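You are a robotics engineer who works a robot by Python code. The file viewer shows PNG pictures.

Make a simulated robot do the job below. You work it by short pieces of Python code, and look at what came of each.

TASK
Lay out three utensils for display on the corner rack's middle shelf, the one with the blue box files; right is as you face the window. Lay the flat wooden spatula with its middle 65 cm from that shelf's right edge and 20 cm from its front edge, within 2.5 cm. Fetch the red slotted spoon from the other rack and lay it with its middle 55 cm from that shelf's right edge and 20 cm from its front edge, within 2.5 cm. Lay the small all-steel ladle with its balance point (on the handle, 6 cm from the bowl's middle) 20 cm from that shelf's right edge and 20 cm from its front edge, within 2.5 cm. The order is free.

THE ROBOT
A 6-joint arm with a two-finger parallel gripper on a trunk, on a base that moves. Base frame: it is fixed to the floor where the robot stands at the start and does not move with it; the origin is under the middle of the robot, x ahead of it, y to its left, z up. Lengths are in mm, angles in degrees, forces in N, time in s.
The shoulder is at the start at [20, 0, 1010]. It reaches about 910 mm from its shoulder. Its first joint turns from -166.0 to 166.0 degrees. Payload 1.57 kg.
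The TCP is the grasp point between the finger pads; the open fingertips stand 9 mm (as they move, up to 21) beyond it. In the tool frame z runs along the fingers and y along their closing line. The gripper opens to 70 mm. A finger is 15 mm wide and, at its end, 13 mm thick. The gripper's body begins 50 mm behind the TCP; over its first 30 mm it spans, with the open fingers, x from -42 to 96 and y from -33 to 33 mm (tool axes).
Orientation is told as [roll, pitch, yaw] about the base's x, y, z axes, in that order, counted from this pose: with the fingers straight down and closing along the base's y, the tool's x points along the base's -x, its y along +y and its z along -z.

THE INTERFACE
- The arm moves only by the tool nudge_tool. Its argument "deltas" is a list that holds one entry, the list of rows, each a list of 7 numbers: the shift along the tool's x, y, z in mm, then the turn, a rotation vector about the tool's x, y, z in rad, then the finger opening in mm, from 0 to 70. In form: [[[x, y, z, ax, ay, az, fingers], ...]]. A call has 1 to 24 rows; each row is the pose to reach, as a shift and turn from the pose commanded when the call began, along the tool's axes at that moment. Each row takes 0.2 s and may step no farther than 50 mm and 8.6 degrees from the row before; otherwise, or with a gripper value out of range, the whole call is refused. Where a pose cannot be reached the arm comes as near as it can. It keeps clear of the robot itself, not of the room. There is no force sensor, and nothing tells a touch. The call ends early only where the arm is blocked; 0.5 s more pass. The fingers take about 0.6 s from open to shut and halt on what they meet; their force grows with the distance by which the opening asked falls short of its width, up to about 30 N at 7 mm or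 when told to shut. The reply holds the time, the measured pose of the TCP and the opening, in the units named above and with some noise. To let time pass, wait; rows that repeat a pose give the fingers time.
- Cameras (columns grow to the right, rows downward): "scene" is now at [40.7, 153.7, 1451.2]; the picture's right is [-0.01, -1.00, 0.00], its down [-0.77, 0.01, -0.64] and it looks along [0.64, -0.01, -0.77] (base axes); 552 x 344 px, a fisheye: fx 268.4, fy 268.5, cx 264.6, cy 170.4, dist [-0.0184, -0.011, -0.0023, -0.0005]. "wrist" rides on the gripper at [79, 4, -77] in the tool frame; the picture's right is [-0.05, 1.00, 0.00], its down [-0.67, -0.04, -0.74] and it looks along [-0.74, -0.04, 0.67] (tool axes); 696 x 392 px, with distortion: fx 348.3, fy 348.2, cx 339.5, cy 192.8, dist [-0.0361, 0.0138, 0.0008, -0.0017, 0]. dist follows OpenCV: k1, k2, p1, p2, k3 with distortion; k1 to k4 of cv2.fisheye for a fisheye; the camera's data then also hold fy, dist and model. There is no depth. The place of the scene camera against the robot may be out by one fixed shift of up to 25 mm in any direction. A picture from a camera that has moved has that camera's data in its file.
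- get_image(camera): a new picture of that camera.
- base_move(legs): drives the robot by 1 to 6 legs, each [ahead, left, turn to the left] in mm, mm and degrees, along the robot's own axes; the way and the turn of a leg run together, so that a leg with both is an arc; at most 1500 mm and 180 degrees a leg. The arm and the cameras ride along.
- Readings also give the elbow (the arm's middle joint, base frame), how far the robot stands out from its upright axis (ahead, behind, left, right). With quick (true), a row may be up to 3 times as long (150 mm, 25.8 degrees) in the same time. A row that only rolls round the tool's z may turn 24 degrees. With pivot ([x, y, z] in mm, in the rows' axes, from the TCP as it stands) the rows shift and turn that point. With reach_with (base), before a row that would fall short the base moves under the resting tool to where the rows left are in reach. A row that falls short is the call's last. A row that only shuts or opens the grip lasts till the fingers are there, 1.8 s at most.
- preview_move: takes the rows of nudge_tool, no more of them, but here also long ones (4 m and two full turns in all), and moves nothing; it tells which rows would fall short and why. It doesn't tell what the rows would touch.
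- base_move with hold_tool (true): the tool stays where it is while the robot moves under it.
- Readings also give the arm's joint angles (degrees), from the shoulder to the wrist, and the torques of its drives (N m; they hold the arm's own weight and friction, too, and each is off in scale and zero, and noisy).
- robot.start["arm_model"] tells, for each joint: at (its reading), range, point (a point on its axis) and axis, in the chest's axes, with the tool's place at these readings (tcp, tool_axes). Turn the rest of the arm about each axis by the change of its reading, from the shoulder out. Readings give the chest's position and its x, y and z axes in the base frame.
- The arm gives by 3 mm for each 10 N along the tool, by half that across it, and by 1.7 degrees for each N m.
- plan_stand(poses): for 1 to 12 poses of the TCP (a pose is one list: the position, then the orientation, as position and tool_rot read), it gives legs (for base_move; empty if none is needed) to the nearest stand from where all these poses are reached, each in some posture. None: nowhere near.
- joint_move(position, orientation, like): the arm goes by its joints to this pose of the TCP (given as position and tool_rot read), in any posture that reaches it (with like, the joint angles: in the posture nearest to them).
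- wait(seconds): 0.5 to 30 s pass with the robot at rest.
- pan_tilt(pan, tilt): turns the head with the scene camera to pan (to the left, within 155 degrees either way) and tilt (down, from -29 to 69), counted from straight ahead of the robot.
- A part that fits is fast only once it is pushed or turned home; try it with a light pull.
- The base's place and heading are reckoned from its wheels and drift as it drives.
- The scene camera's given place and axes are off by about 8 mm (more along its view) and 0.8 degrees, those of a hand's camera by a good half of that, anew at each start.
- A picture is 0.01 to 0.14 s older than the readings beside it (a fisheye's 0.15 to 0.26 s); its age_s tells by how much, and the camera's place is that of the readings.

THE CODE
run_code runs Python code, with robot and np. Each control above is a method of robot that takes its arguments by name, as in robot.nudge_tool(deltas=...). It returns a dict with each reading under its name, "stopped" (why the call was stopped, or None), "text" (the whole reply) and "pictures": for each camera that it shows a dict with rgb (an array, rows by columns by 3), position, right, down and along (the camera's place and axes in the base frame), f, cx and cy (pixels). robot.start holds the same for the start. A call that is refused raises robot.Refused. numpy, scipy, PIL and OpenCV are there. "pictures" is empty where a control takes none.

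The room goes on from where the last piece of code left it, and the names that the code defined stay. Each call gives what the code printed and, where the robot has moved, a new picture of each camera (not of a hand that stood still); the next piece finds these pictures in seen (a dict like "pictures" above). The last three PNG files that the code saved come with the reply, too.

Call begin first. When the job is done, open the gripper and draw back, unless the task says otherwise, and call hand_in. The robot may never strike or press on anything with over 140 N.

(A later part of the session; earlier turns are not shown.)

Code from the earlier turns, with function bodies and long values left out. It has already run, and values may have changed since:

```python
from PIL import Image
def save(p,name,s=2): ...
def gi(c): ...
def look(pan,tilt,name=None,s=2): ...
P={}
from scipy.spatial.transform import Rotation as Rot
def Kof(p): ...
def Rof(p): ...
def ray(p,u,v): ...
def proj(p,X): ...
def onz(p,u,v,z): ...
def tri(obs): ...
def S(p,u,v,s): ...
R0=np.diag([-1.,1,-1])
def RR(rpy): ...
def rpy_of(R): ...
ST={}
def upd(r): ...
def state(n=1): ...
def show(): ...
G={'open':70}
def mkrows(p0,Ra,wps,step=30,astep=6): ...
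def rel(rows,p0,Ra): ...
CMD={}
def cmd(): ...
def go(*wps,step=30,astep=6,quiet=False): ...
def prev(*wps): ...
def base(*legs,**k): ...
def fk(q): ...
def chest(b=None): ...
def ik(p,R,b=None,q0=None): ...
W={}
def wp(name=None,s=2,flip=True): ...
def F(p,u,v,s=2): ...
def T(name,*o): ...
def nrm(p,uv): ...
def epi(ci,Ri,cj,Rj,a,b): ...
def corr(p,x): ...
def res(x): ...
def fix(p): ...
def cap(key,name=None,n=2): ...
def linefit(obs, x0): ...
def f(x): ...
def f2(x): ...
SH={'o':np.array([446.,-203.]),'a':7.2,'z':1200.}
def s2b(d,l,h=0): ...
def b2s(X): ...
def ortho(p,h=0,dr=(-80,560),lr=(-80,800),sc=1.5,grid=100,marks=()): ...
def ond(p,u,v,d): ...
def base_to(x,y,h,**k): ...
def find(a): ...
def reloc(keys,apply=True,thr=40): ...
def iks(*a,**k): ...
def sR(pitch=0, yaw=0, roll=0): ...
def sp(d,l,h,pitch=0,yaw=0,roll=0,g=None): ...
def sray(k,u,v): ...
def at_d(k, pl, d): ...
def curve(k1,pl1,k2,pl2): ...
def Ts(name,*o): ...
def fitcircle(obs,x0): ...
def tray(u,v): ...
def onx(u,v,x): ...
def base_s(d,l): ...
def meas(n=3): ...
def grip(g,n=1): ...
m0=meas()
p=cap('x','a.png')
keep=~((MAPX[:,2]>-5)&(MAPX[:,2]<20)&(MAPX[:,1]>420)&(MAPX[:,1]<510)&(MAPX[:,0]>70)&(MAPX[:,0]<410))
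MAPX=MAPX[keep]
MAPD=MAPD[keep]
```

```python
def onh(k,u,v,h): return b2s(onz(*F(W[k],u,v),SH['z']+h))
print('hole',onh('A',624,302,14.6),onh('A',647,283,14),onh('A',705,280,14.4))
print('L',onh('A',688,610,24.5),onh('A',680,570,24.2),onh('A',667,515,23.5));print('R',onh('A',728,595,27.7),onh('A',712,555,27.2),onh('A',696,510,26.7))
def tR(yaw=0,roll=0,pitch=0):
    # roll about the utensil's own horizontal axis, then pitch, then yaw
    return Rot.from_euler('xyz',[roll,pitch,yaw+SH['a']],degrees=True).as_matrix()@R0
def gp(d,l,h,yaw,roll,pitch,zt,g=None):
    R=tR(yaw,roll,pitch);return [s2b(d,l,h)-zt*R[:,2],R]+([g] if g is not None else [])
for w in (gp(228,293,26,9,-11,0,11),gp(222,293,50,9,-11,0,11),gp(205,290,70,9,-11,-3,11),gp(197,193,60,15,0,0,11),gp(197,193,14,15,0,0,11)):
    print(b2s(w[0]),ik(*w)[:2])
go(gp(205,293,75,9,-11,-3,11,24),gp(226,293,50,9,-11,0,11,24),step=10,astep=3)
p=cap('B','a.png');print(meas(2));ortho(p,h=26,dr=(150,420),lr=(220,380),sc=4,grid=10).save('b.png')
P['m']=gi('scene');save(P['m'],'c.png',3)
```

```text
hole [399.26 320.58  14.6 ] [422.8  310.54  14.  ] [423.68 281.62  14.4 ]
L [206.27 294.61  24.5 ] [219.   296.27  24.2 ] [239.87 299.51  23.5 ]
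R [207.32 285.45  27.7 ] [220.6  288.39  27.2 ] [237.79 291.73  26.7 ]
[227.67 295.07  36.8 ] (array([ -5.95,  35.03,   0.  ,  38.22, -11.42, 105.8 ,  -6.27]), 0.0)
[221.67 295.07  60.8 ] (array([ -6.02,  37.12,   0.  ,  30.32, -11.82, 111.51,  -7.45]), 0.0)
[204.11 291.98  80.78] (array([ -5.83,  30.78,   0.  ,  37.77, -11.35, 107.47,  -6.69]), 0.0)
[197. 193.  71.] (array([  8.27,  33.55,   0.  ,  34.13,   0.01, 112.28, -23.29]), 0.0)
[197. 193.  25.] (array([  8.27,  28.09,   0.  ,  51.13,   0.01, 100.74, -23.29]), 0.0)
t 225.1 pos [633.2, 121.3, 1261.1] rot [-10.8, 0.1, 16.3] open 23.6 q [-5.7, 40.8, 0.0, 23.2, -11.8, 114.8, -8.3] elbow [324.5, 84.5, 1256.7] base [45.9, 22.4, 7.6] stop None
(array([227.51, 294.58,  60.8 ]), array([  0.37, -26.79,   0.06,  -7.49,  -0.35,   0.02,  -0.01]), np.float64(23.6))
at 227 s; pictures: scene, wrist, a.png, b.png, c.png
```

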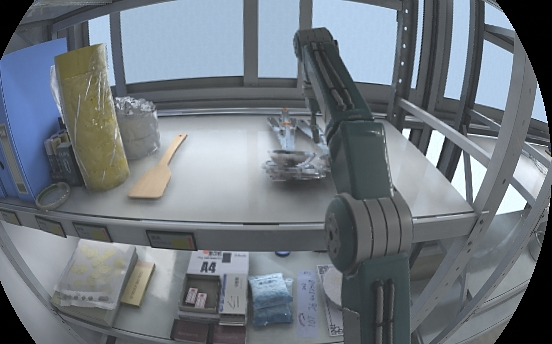

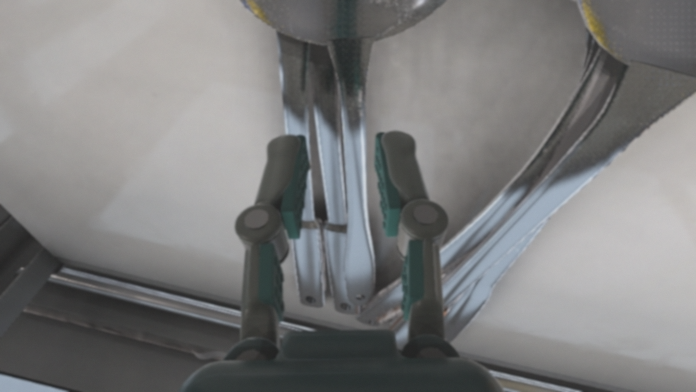

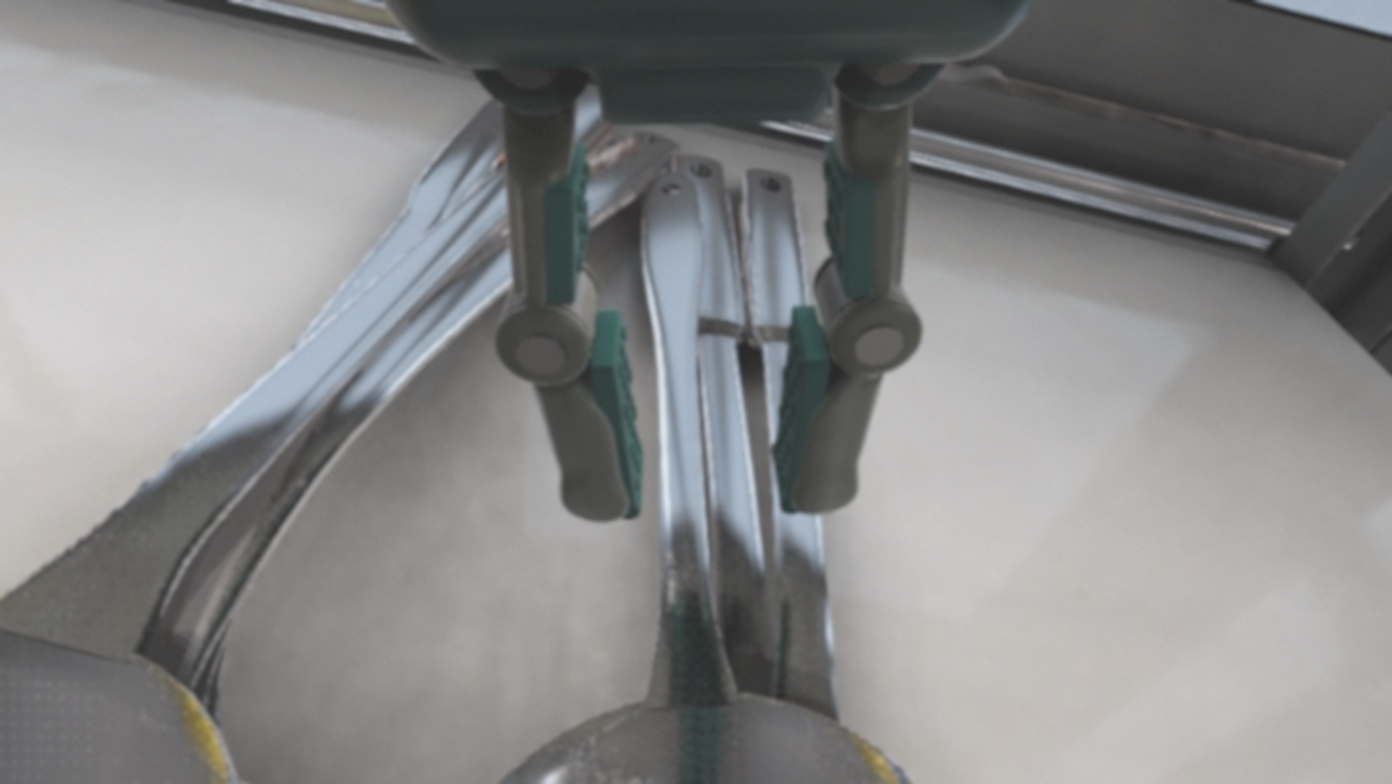

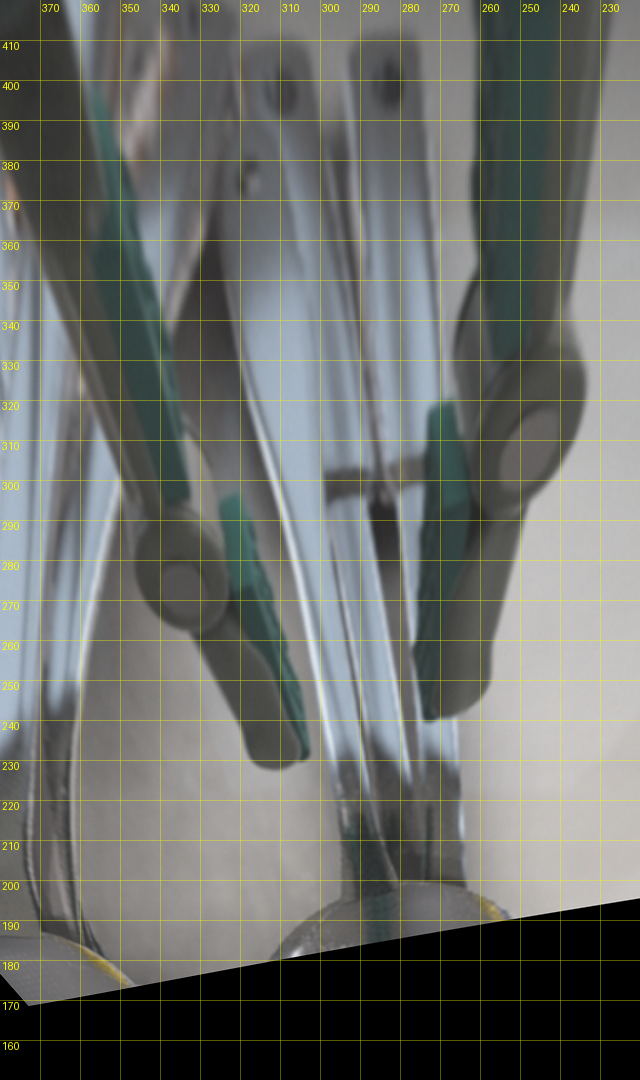

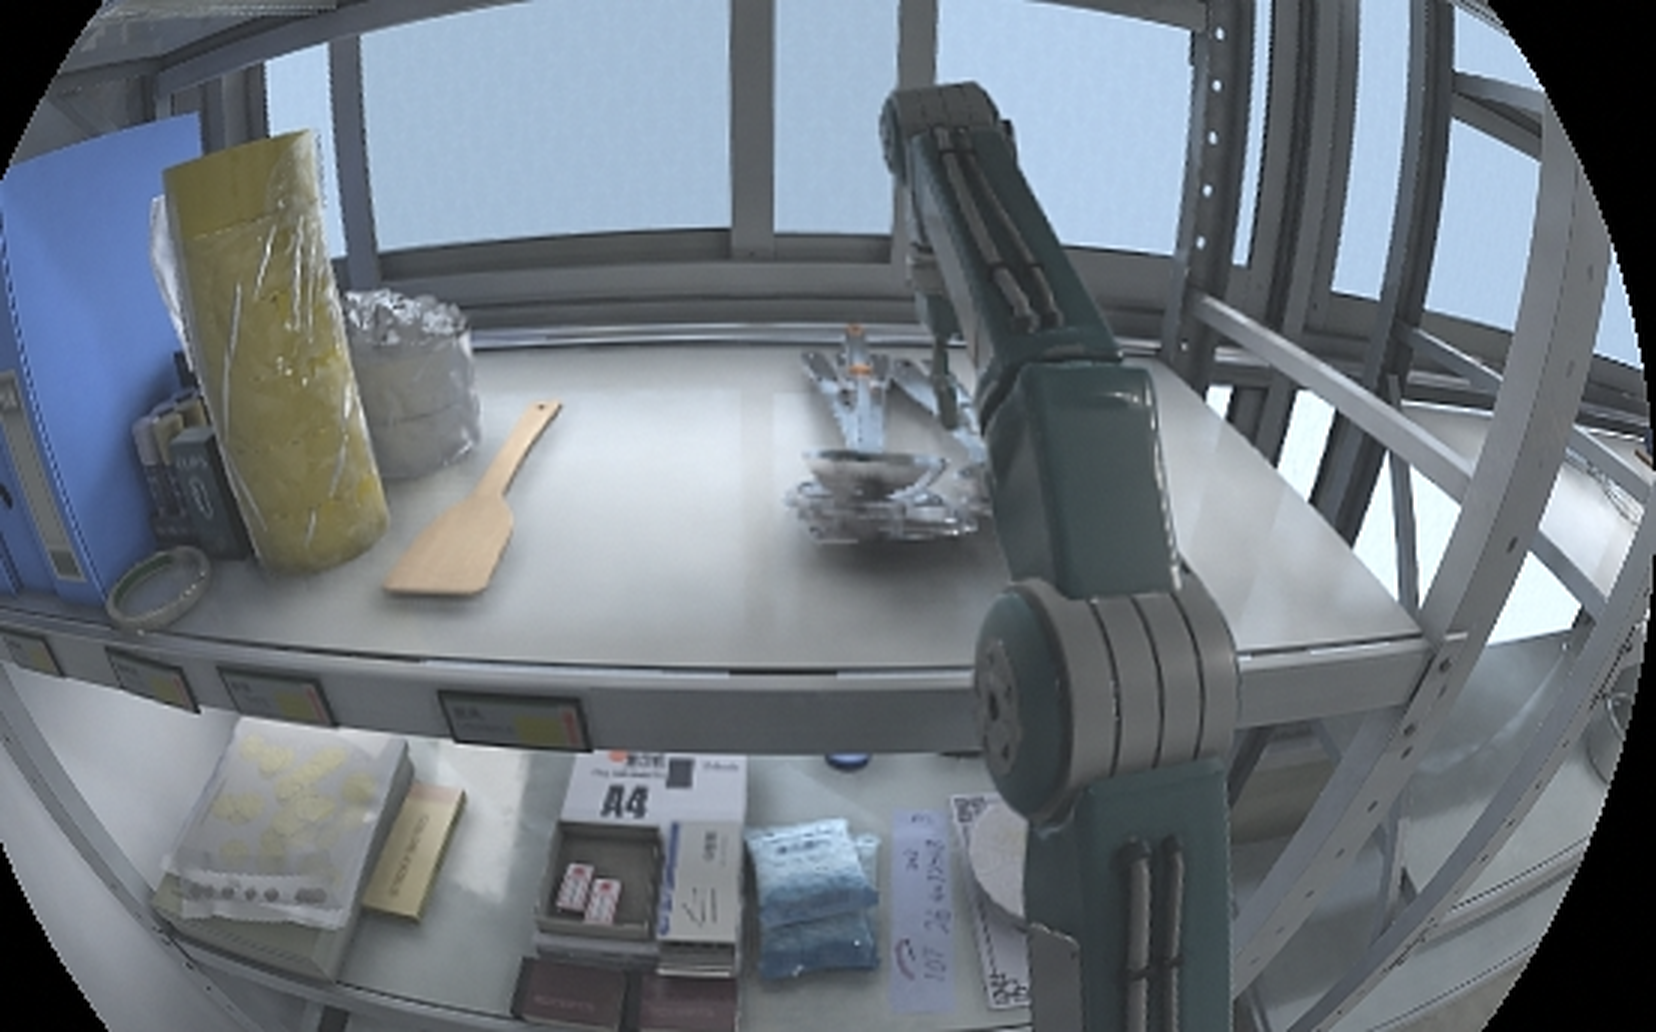

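```python
go(gp(227,293,38,9,-11,0,11,20),step=4);m0=meas(2);print(m0)
for h in (33,30,28,26.5):
    go(gp(227,292.8,h,9,-11,0,11),step=3,quiet=True);m=meas(2);print(h,m)
    if m[1][1]-m0[1][1]>1.2: break
p=cap('C','a.png')
```

```text
t 228.2 pos [632.9, 120.1, 1248.3] rot [-10.8, 0.3, 16.5] open 19.6 q [-5.7, 37.6, 0.0, 31.4, -11.4, 110.2, -7.3] elbow [309.6, 80.8, 1273.6] base [45.8, 22.4, 7.6] stop None
(array([227.07, 293.53,  48.5 ]), array([  0.42, -26.28,   0.07,  -7.88,  -0.35,   0.02,  -0.03]), np.float64(19.6))
33 (array([228.55, 292.93,  43.75]), array([  0.38, -26.06,   0.04,  -8.02,  -0.36,   0.03,  -0.01]), np.float64(19.6))
30 (array([228.42, 293.8 ,  39.85]), array([  0.36, -26.24,   0.  ,  -8.09,  -0.36,   0.04,  -0.02]), np.float64(19.6))
28 (array([227.39, 292.88,  38.75]), array([  0.38, -26.06,   0.07,  -8.  ,  -0.37,   0.01,  -0.02]), np.float64(19.6))
26.5 (array([228.24, 292.87,  36.55]), array([  0.38, -25.84,   0.04,  -8.13,  -0.38,   0.02,  -0.02]), np.float64(19.6))
at 236 s; pictures: scene, wrist, a.png
```

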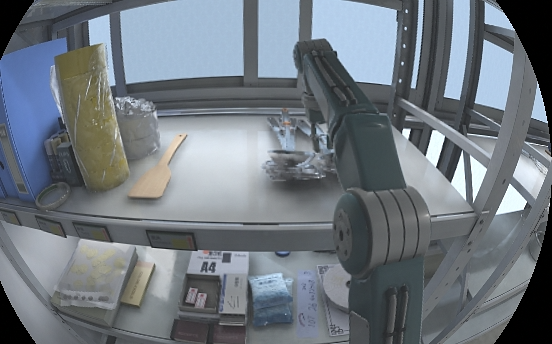

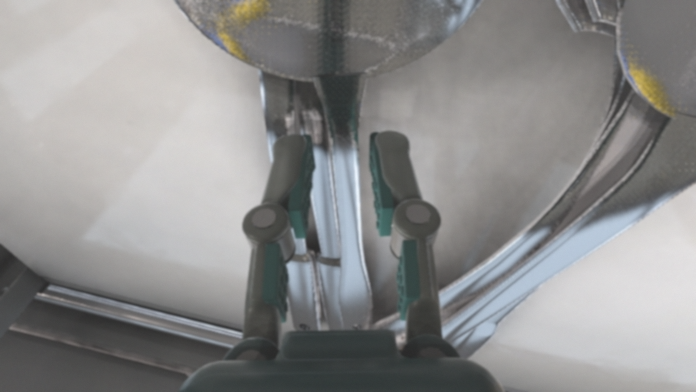

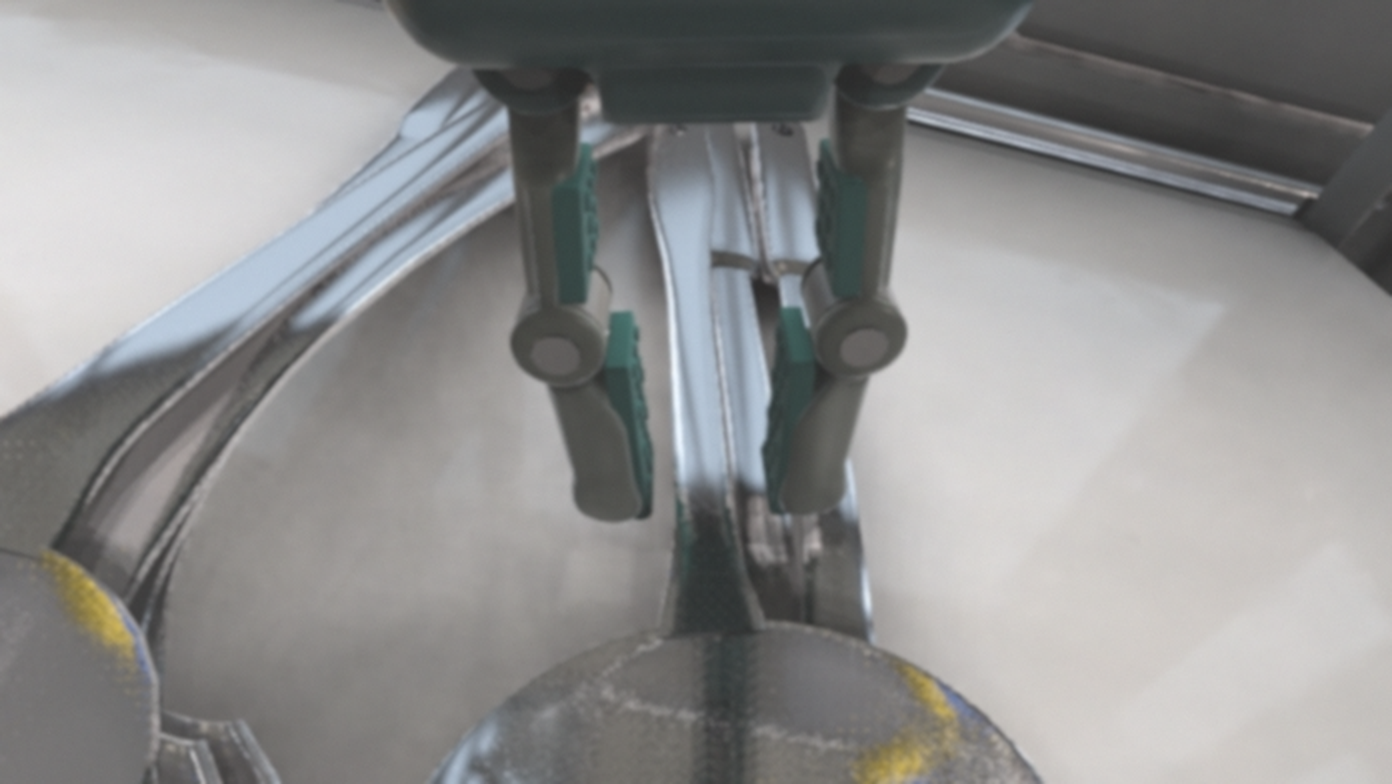

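```python
grip(14);grip(9);grip(0,2);print(meas(2))
cap('D','a.png')
go(gp(226,292.8,42,9,-11,0,11),step=3);print(meas(2))
cap('E','b.png');P['n']=gi('scene');save(P['n'],'c.png',3)
```

```text
(array([228.49, 295.46,  36.3 ]), array([  0.37, -26.49,   0.06,  -8.29,  -0.41,   0.03,  -0.01]), np.float64(9.2))
t 241.9 pos [633.3, 120.7, 1252.8] rot [-11.0, 0.1, 16.6] open 9.6 q [-5.7, 38.2, 0.0, 29.6, -11.7, 111.2, -7.7] elbow [314.3, 80.1, 1269.8] base [45.8, 22.4, 7.6] stop None
(array([227.43, 293.93,  52.5 ]), array([  0.34, -26.46,   0.06,  -7.65,  -0.37,   0.02,  -0.01]), np.float64(4.8))
at 244 s; pictures: scene, wrist, a.png, b.png, c.png
```

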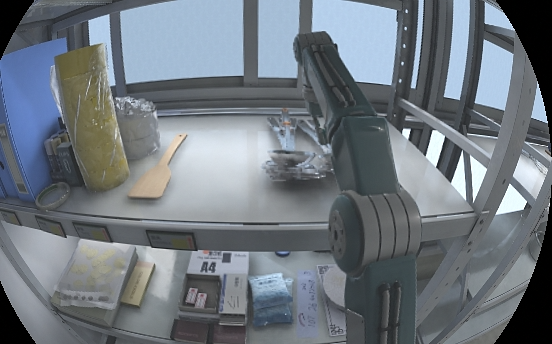

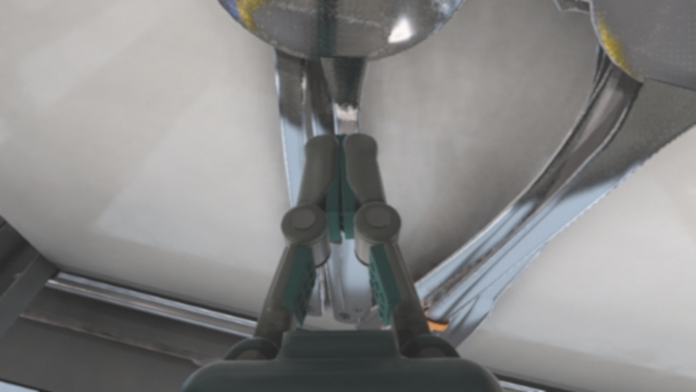

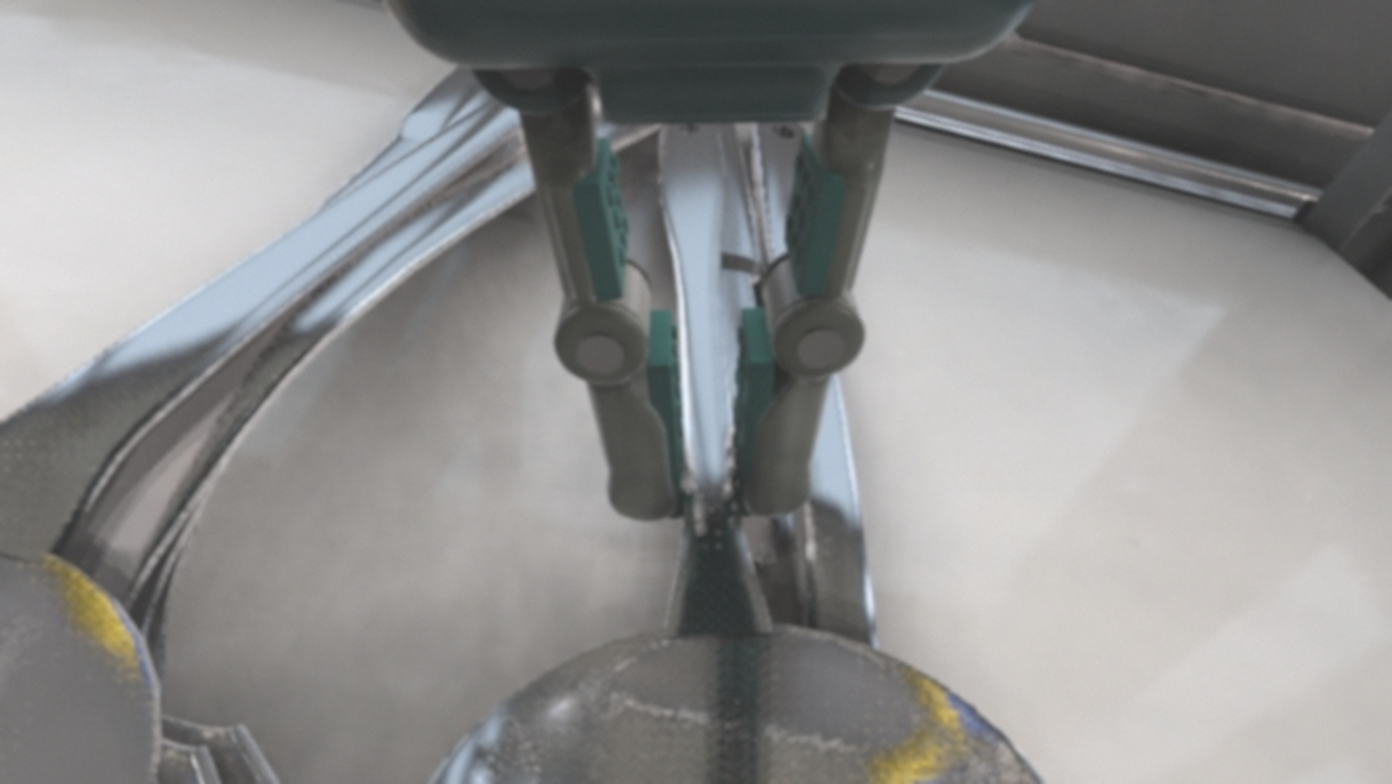

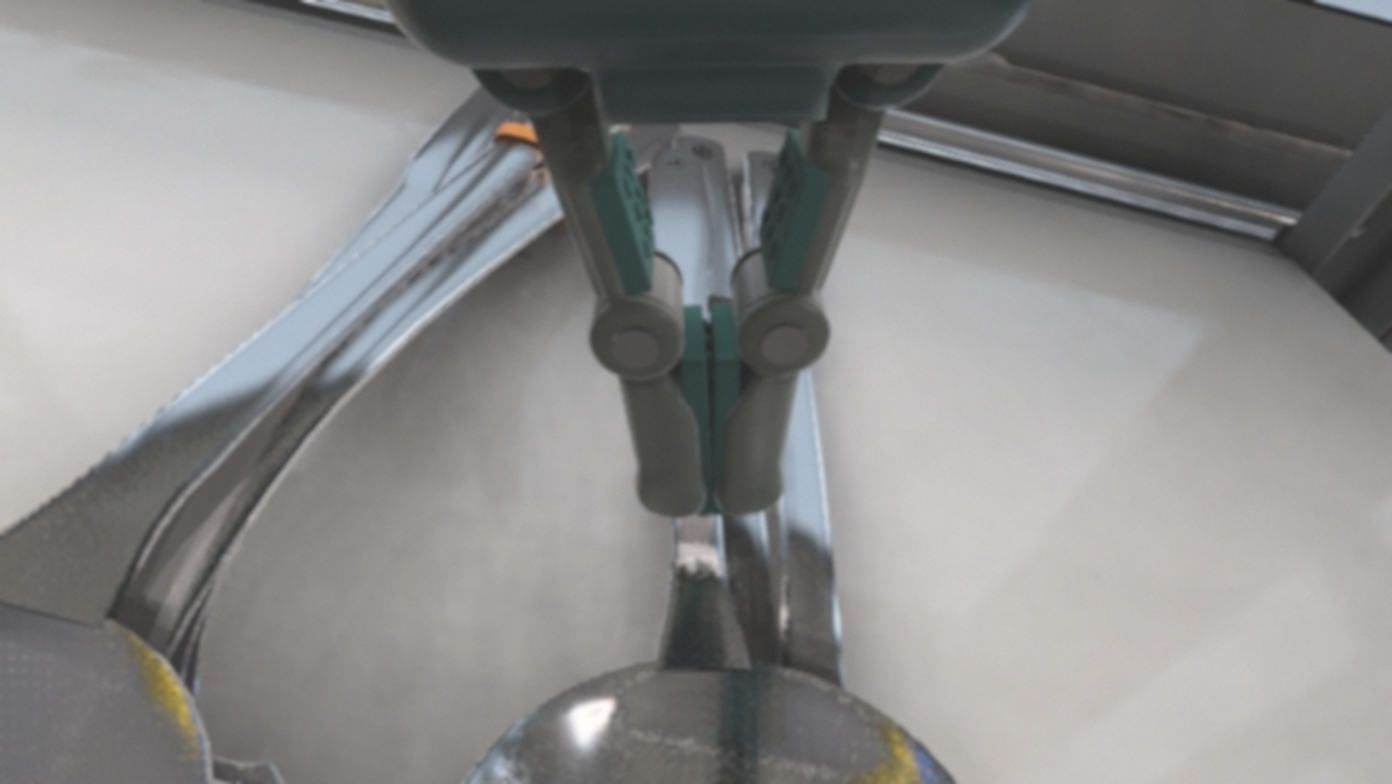

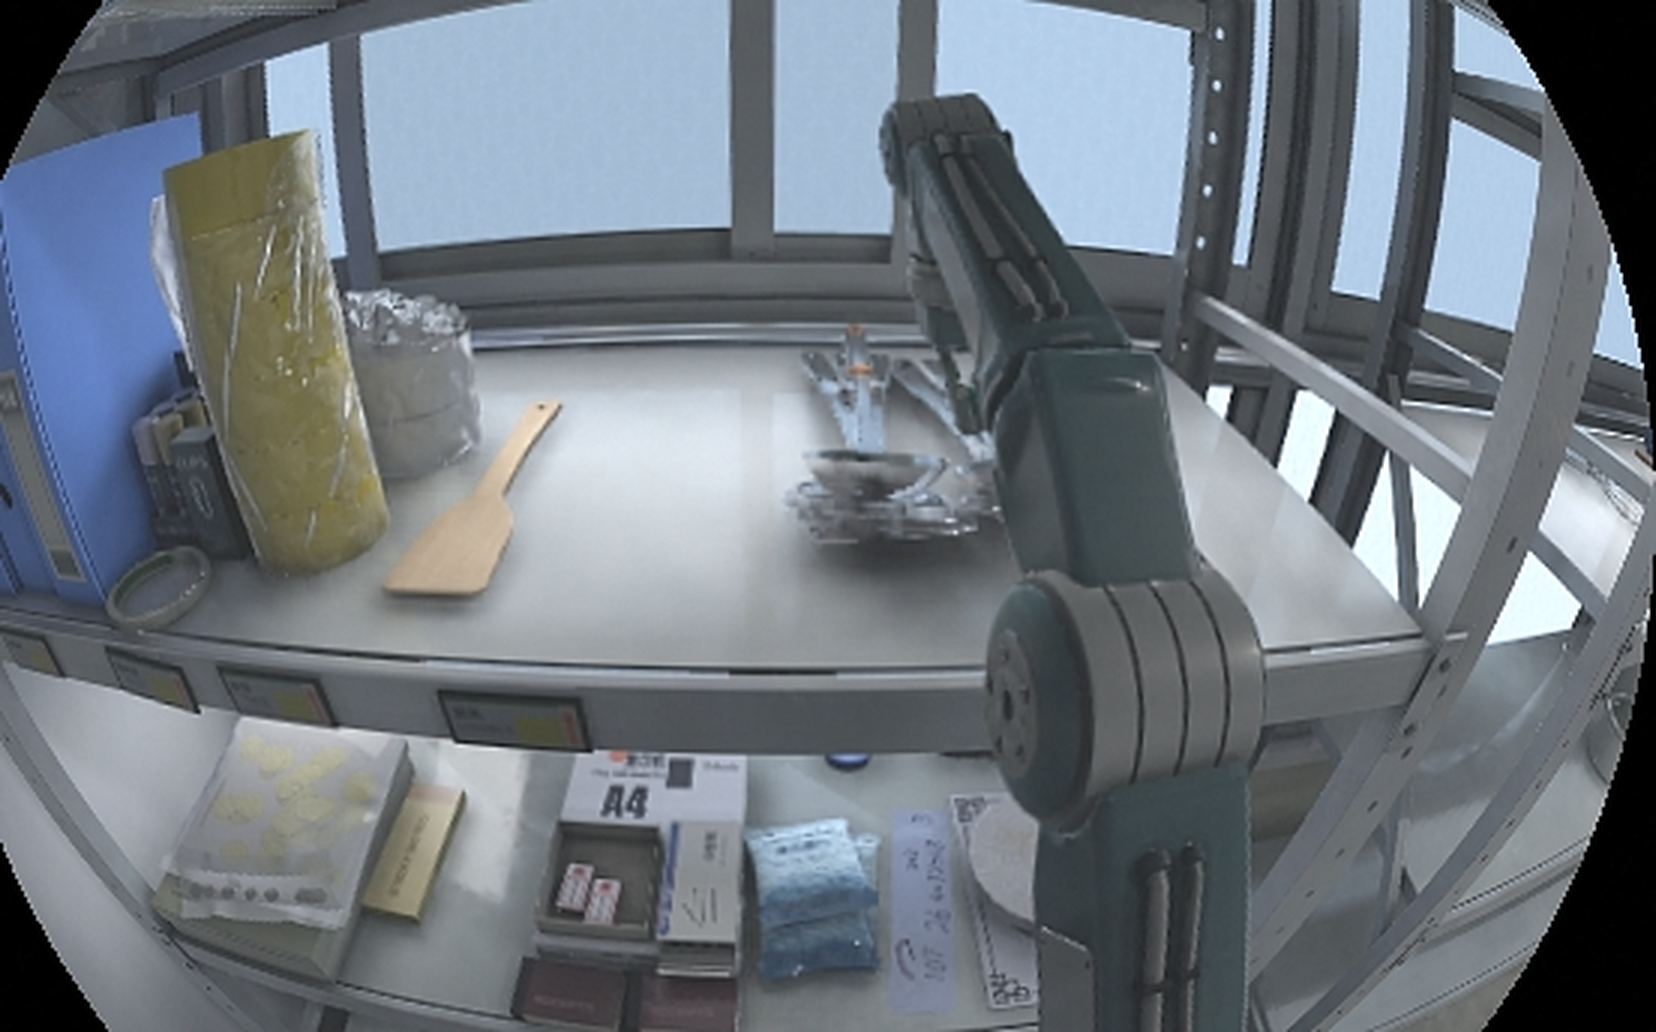

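```python
grip(24)
go(gp(226,293,50,9,-11,0,11,24),step=5)
p=cap('F','a.png');ortho(p,h=26,dr=(150,420),lr=(220,380),sc=4,grid=10).save('b.png')
a=W['C']['rgb'][::-1,::-1][140:340,260:460];b=W['D']['rgb'][::-1,::-1][140:340,260:460];c=W['E']['rgb'][::-1,::-1][140:340,260:460]
Image.fromarray(np.hstack([a,b,c])).resize((1950,650),Image.LANCZOS).save('c.png')
```

```text
t 245.3 pos [632.0, 121.2, 1259.6] rot [-11.0, 0.2, 16.5] open 24.2 q [-5.8, 40.7, 0.0, 23.6, -12.1, 114.7, -8.3] elbow [322.5, 82.4, 1260.3] base [45.8, 22.3, 7.6] stop None
at 246 s; pictures: scene, wrist, a.png, b.png, c.png
```

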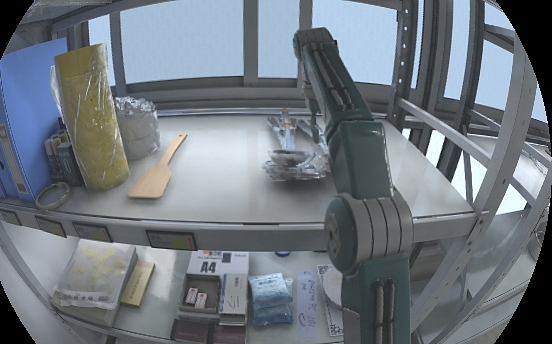

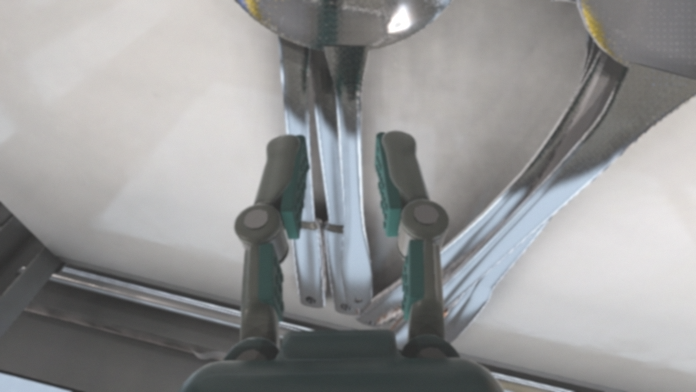

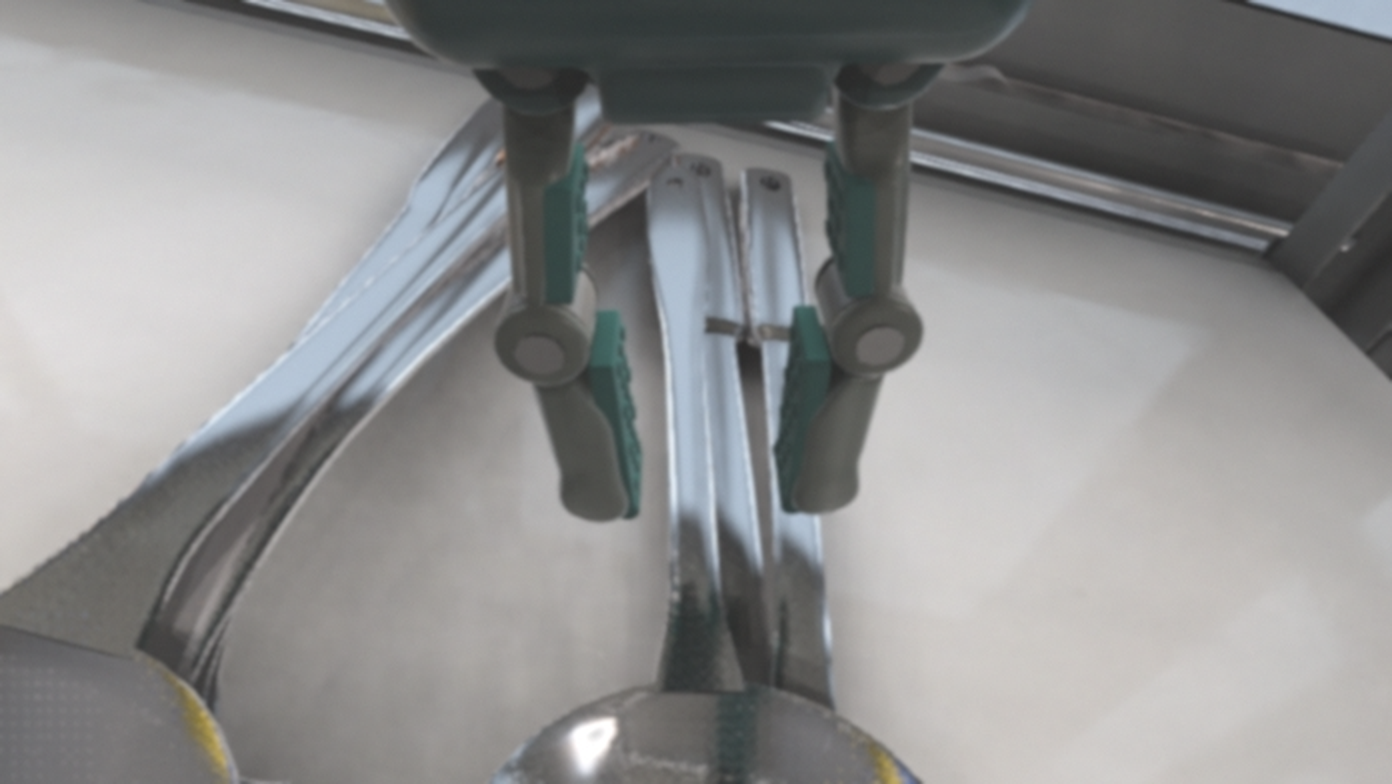

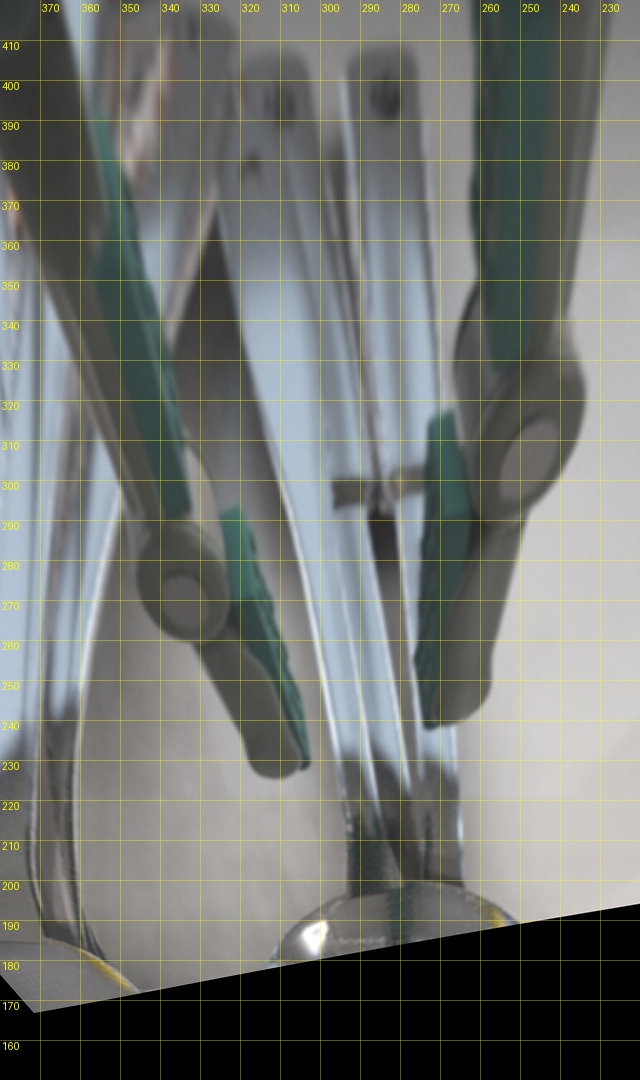

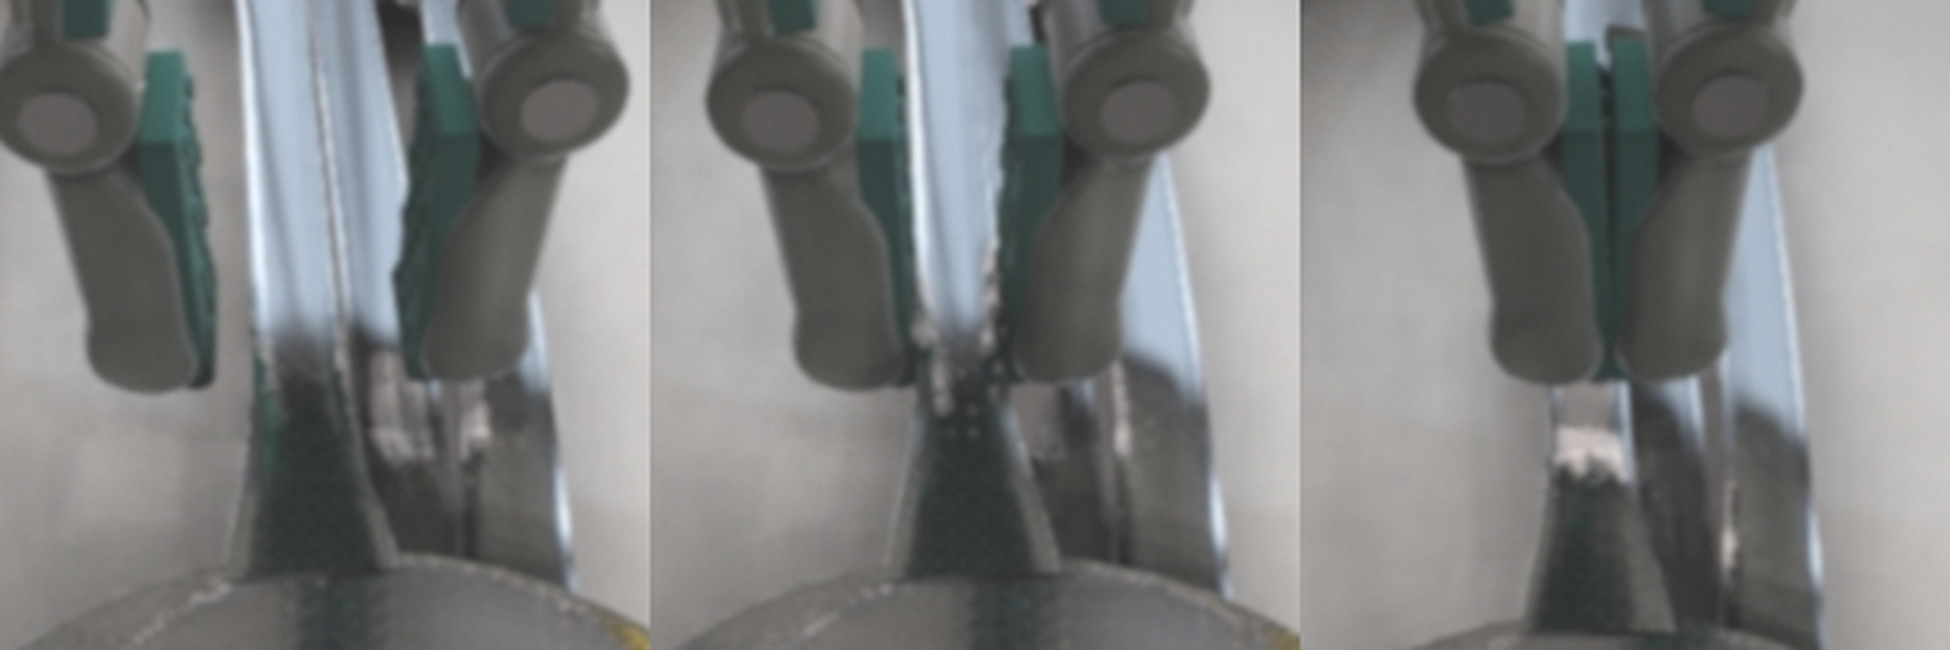

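```python
go(sp(205,290,100,-12,0,0,70),sp(215,235,100,-15,0),sp(215,235,100,-15,85),step=20);cap('G','a.png')
go(sp(215,200,60,-10,85,15),step=15);cap('H','b.png')
go(sp(210,235,105,-15,85),sp(210,290,105,-15,0),sp(215,335,105,-15,-85),step=20);cap('I','c.png')
```

```text
t 251.2 pos [631.5, 59.0, 1299.1] rot [-14.8, -1.3, 92.8] open 23.6 q [4.4, 27.1, 0.0, 40.6, 1.2, 97.4, -89.2] elbow [264.3, 31.0, 1316.7] base [45.8, 22.4, 7.6] stop None
t 254.0 pos [634.1, 25.1, 1260.1] rot [-9.1, -15.5, 95.0] open 23.6 q [12.9, 29.2, 0.0, 44.6, 17.1, 99.3, -95.2] elbow [275.8, -0.8, 1305.6] base [45.8, 22.4, 7.6] stop None
t 263.4 pos [616.8, 160.0, 1303.9] rot [14.9, -1.3, -77.9] open 23.6 q [-6.8, 28.4, 0.0, 37.7, -1.8, 99.0, 91.6] elbow [264.9, 75.7, 1312.4] base [45.8, 22.3, 7.6] stop None
at 264 s; pictures: scene, wrist, a.png, b.png, c.png
```

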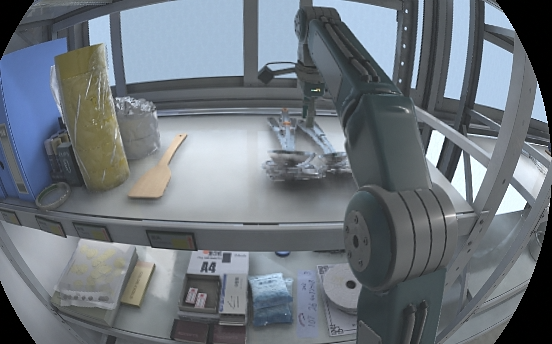

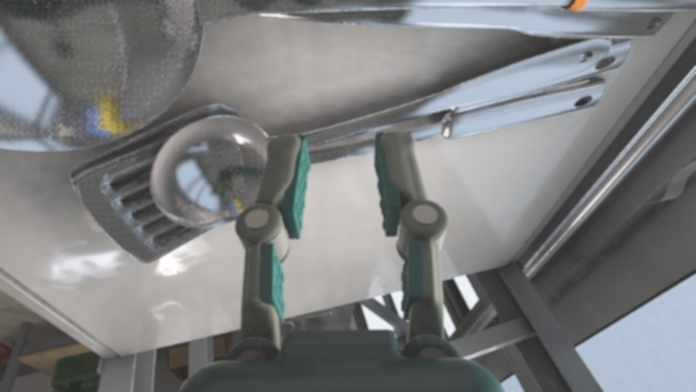

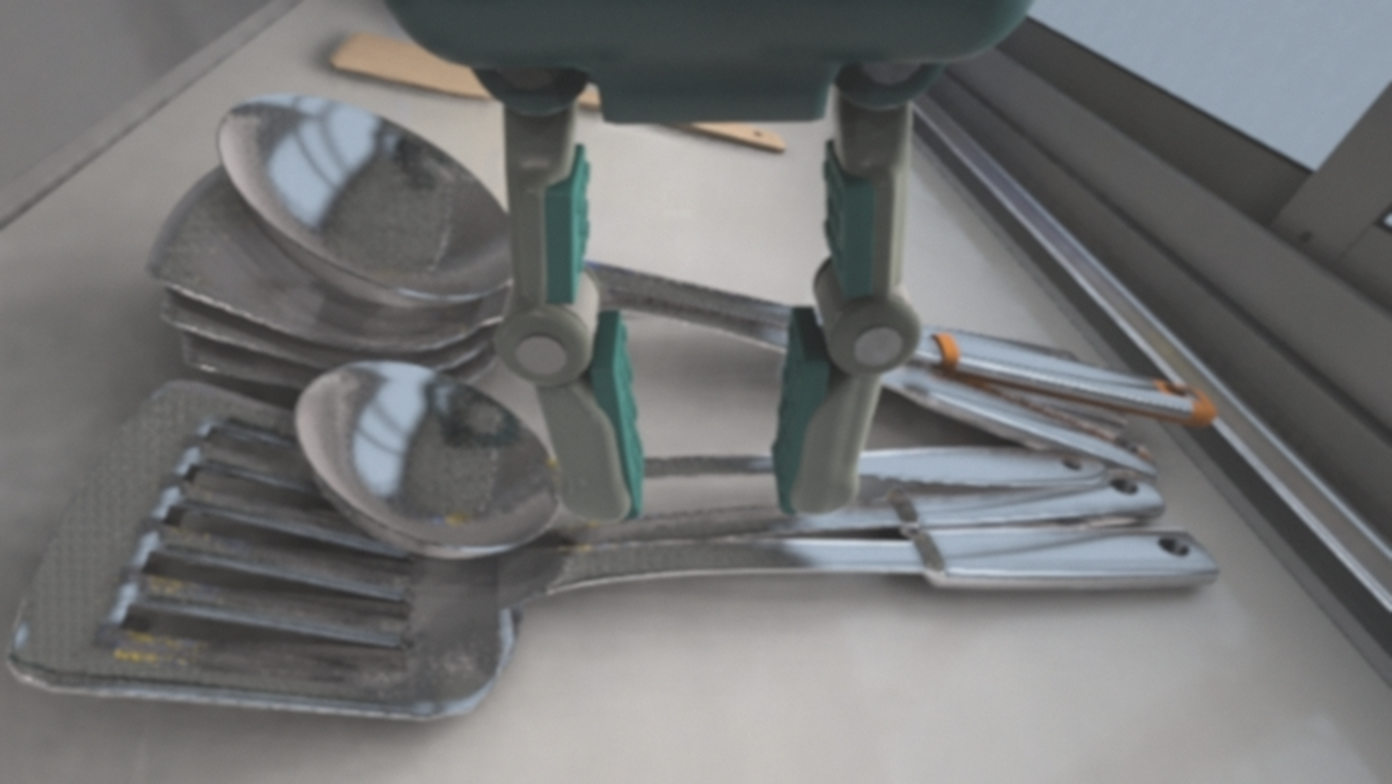

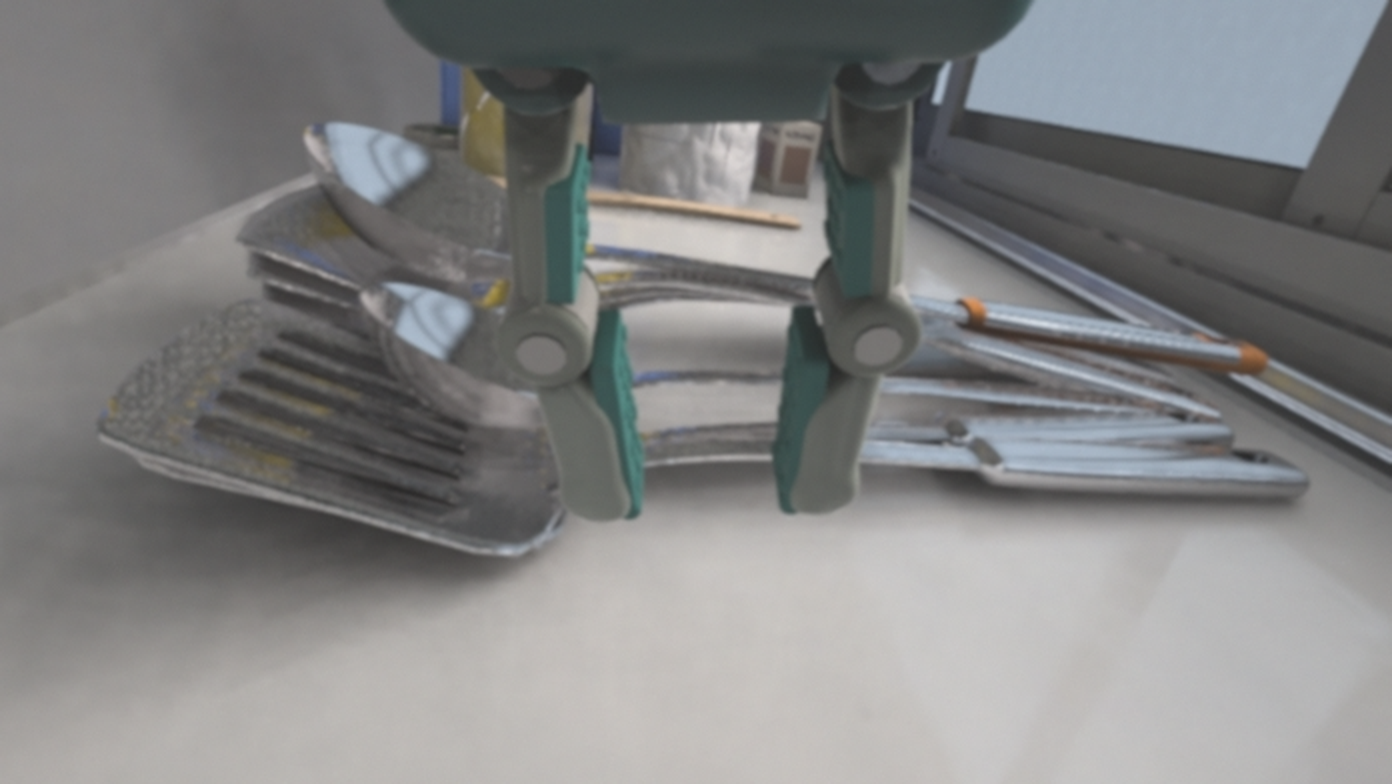

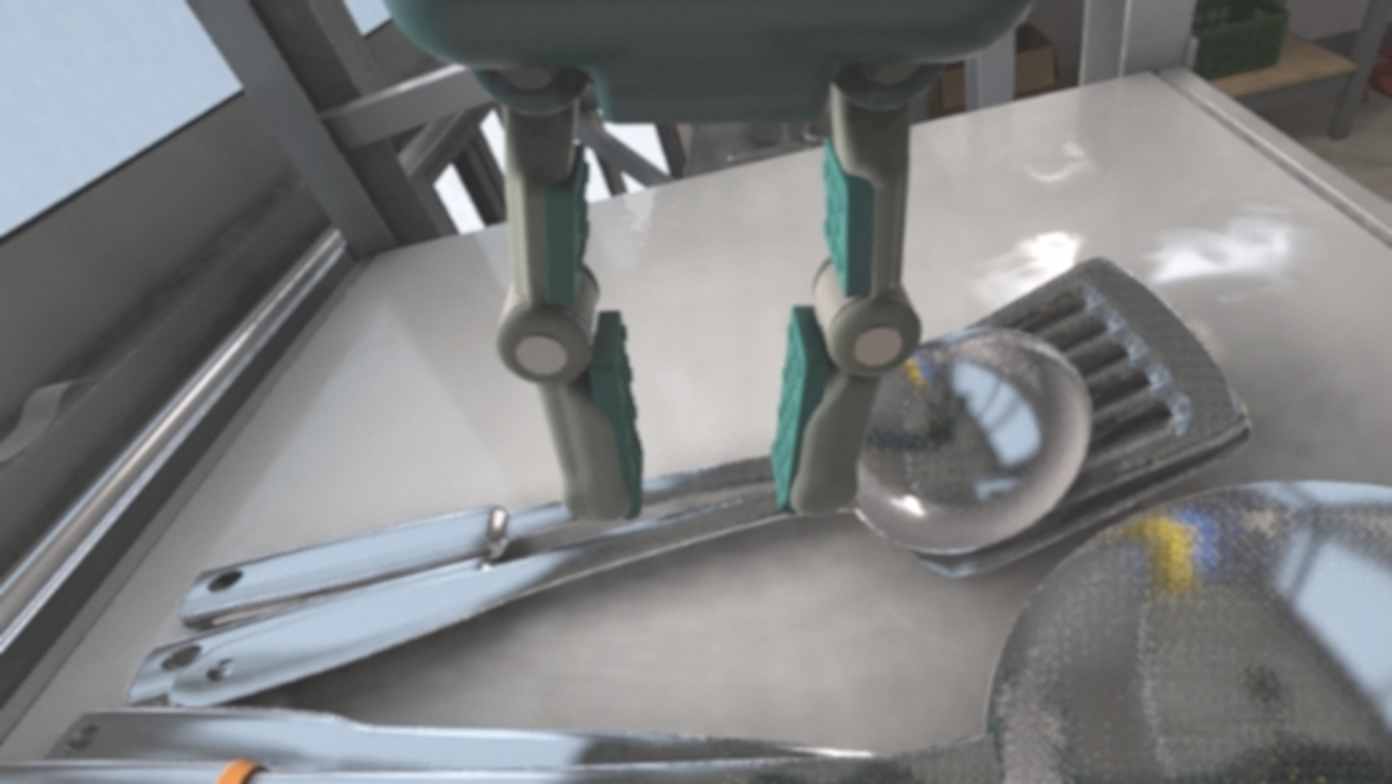

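```python
def mkrows(p0,Ra,wps,step=30,astep=6):
    rows=[];pp,Rp=p0,Ra;g=G['open']
    for w in wps:
        p1=np.array(w[0],float);R1=w[1] if np.ndim(w[1])==2 else RR(w[1]); g=w[2] if len(w)>2 else g
        rv=Rot.from_matrix(Rp.T@R1).as_rotvec()
        n=max(1,int(np.ceil(np.linalg.norm(p1-pp)/step)),int(np.ceil(np.degrees(np.linalg.norm(rv))/astep)))
        for i in range(1,n+1):
            rows.append((pp+(p1-pp)*i/n,Rp@Rot.from_rotvec(rv*i/n).as_matrix(),g))
        pp,Rp=p1,R1
    return rows
bowl2=fitcircle([('I',[(940,337),(990,327),(1045,342),(1080,380),(1090,430),(1075,480),(1035,525),(985,549),(930,552),(880,535)]),('G',[(296,412),(315,378),(370,361),(440,373),(500,405),(545,455),(550,515),(510,540),(460,548),(400,533),(345,495),(310,450)]),('F',[(498,778),(540,733),(600,700),(690,688),(770,686),(830,706),(885,742),(915,775)])],[168,282,35,.4,.1,33])
FL=[(660,688),(669,620),(671,560),(670,480),(667,400),(662,320),(650,250)]
FR_=[(745,690),(728,640),(718,590),(716,520),(713,440),(708,360),(704,280)]
print('L F-I',curve('F',FL,'I',[(850,510),(790,515),(700,543),(600,573),(500,606),(400,643),(300,680)]))
print('L F-G',curve('F',FL,'G',[(645,459),(770,456),(860,452),(950,447)]))
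print('R F-G',curve('F',FR_,'G',[(645,474),(770,472),(860,476),(950,484)]))
print('L F-H',curve('F',FL,'H',[(635,373),(700,369),(780,373),(885,378)]))
print('R F-H',curve('F',FR_,'H',[(635,384),(700,379),(780,381),(885,390)]))
Ts('hole',('F',675,181),('G',1072,464),('I',221,671))
Ts('mid hole',('F',701,169),('G',1124,485),('I',181,657))
Ts('R hole',('F',770,182),('G',1175,545),('I',226,581))
```

```text
circle [170.01 282.67  33.96   0.4    0.19  33.46] rms 0.4702906967020094
L F-I [[205.  292.5  20.3]
 [211.1 292.8  21.2]
 [216.3 293.6  22.7]
 [223.4 294.4  21.9]
 [233.4 295.9  21.1]
 [244.7 297.6  20.3]
 [256.9 299.8  19.9]
 [270.7 302.3  19.5]
 [286.8 305.4  18.7]
 [306.  309.   17.4]
 [324.  313.7  16.8]
 [344.8 319.2  16.1]]
L F-G [[232.2 295.9  22.7]
 [242.8 297.7  22.5]
 [254.8 299.8  22. ]
 [268.4 302.2  21.6]
 [283.8 305.2  21.1]
 [301.6 308.7  20.5]
 [320.5 313.4  19.1]
 [342.6 319.   17.4]]
R F-G [[232.2 287.2  25.6]
 [242.7 288.6  25.5]
 [254.5 290.2  25.3]
 [268.2 292.1  24.7]
 [285.1 294.3  23.2]
 [305.5 296.8  21.1]
 [331.4 299.8  17.7]]
L F-H [[210.3 292.8  22.5]
 [216.1 293.6  23. ]
 [222.2 294.5  23.6]
 [231.1 296.   24.1]
 [241.8 297.7  23.6]
 [253.8 299.8  23. ]
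 [267.6 302.2  22.3]
 [283.3 305.2  21.5]]
R F-H [[212.7 283.5  23.8]
 [217.6 285.   23.9]
 [224.8 286.   24.5]
 [232.8 287.1  24.9]
 [243.3 288.5  24.8]
 [255.2 290.1  24.6]
 [269.5 292.   23.6]
 [286.1 294.3  22.4]]
hole [402.26 319.16  14.82] [[-0.1, -0.5], [0.3, 0.1], [0.7, 0.2]]
mid hole [425.12 311.44  12.8 ] [[0.2, 0.3], [-0.1, -0.2], [-0.3, 0.1]]
R hole [427.1  281.61  13.08] [[-0.0, -0.0], [0.5, -0.2], [0.6, 0.2]]
at 264 s; pictures: none, as the robot has not moved
```

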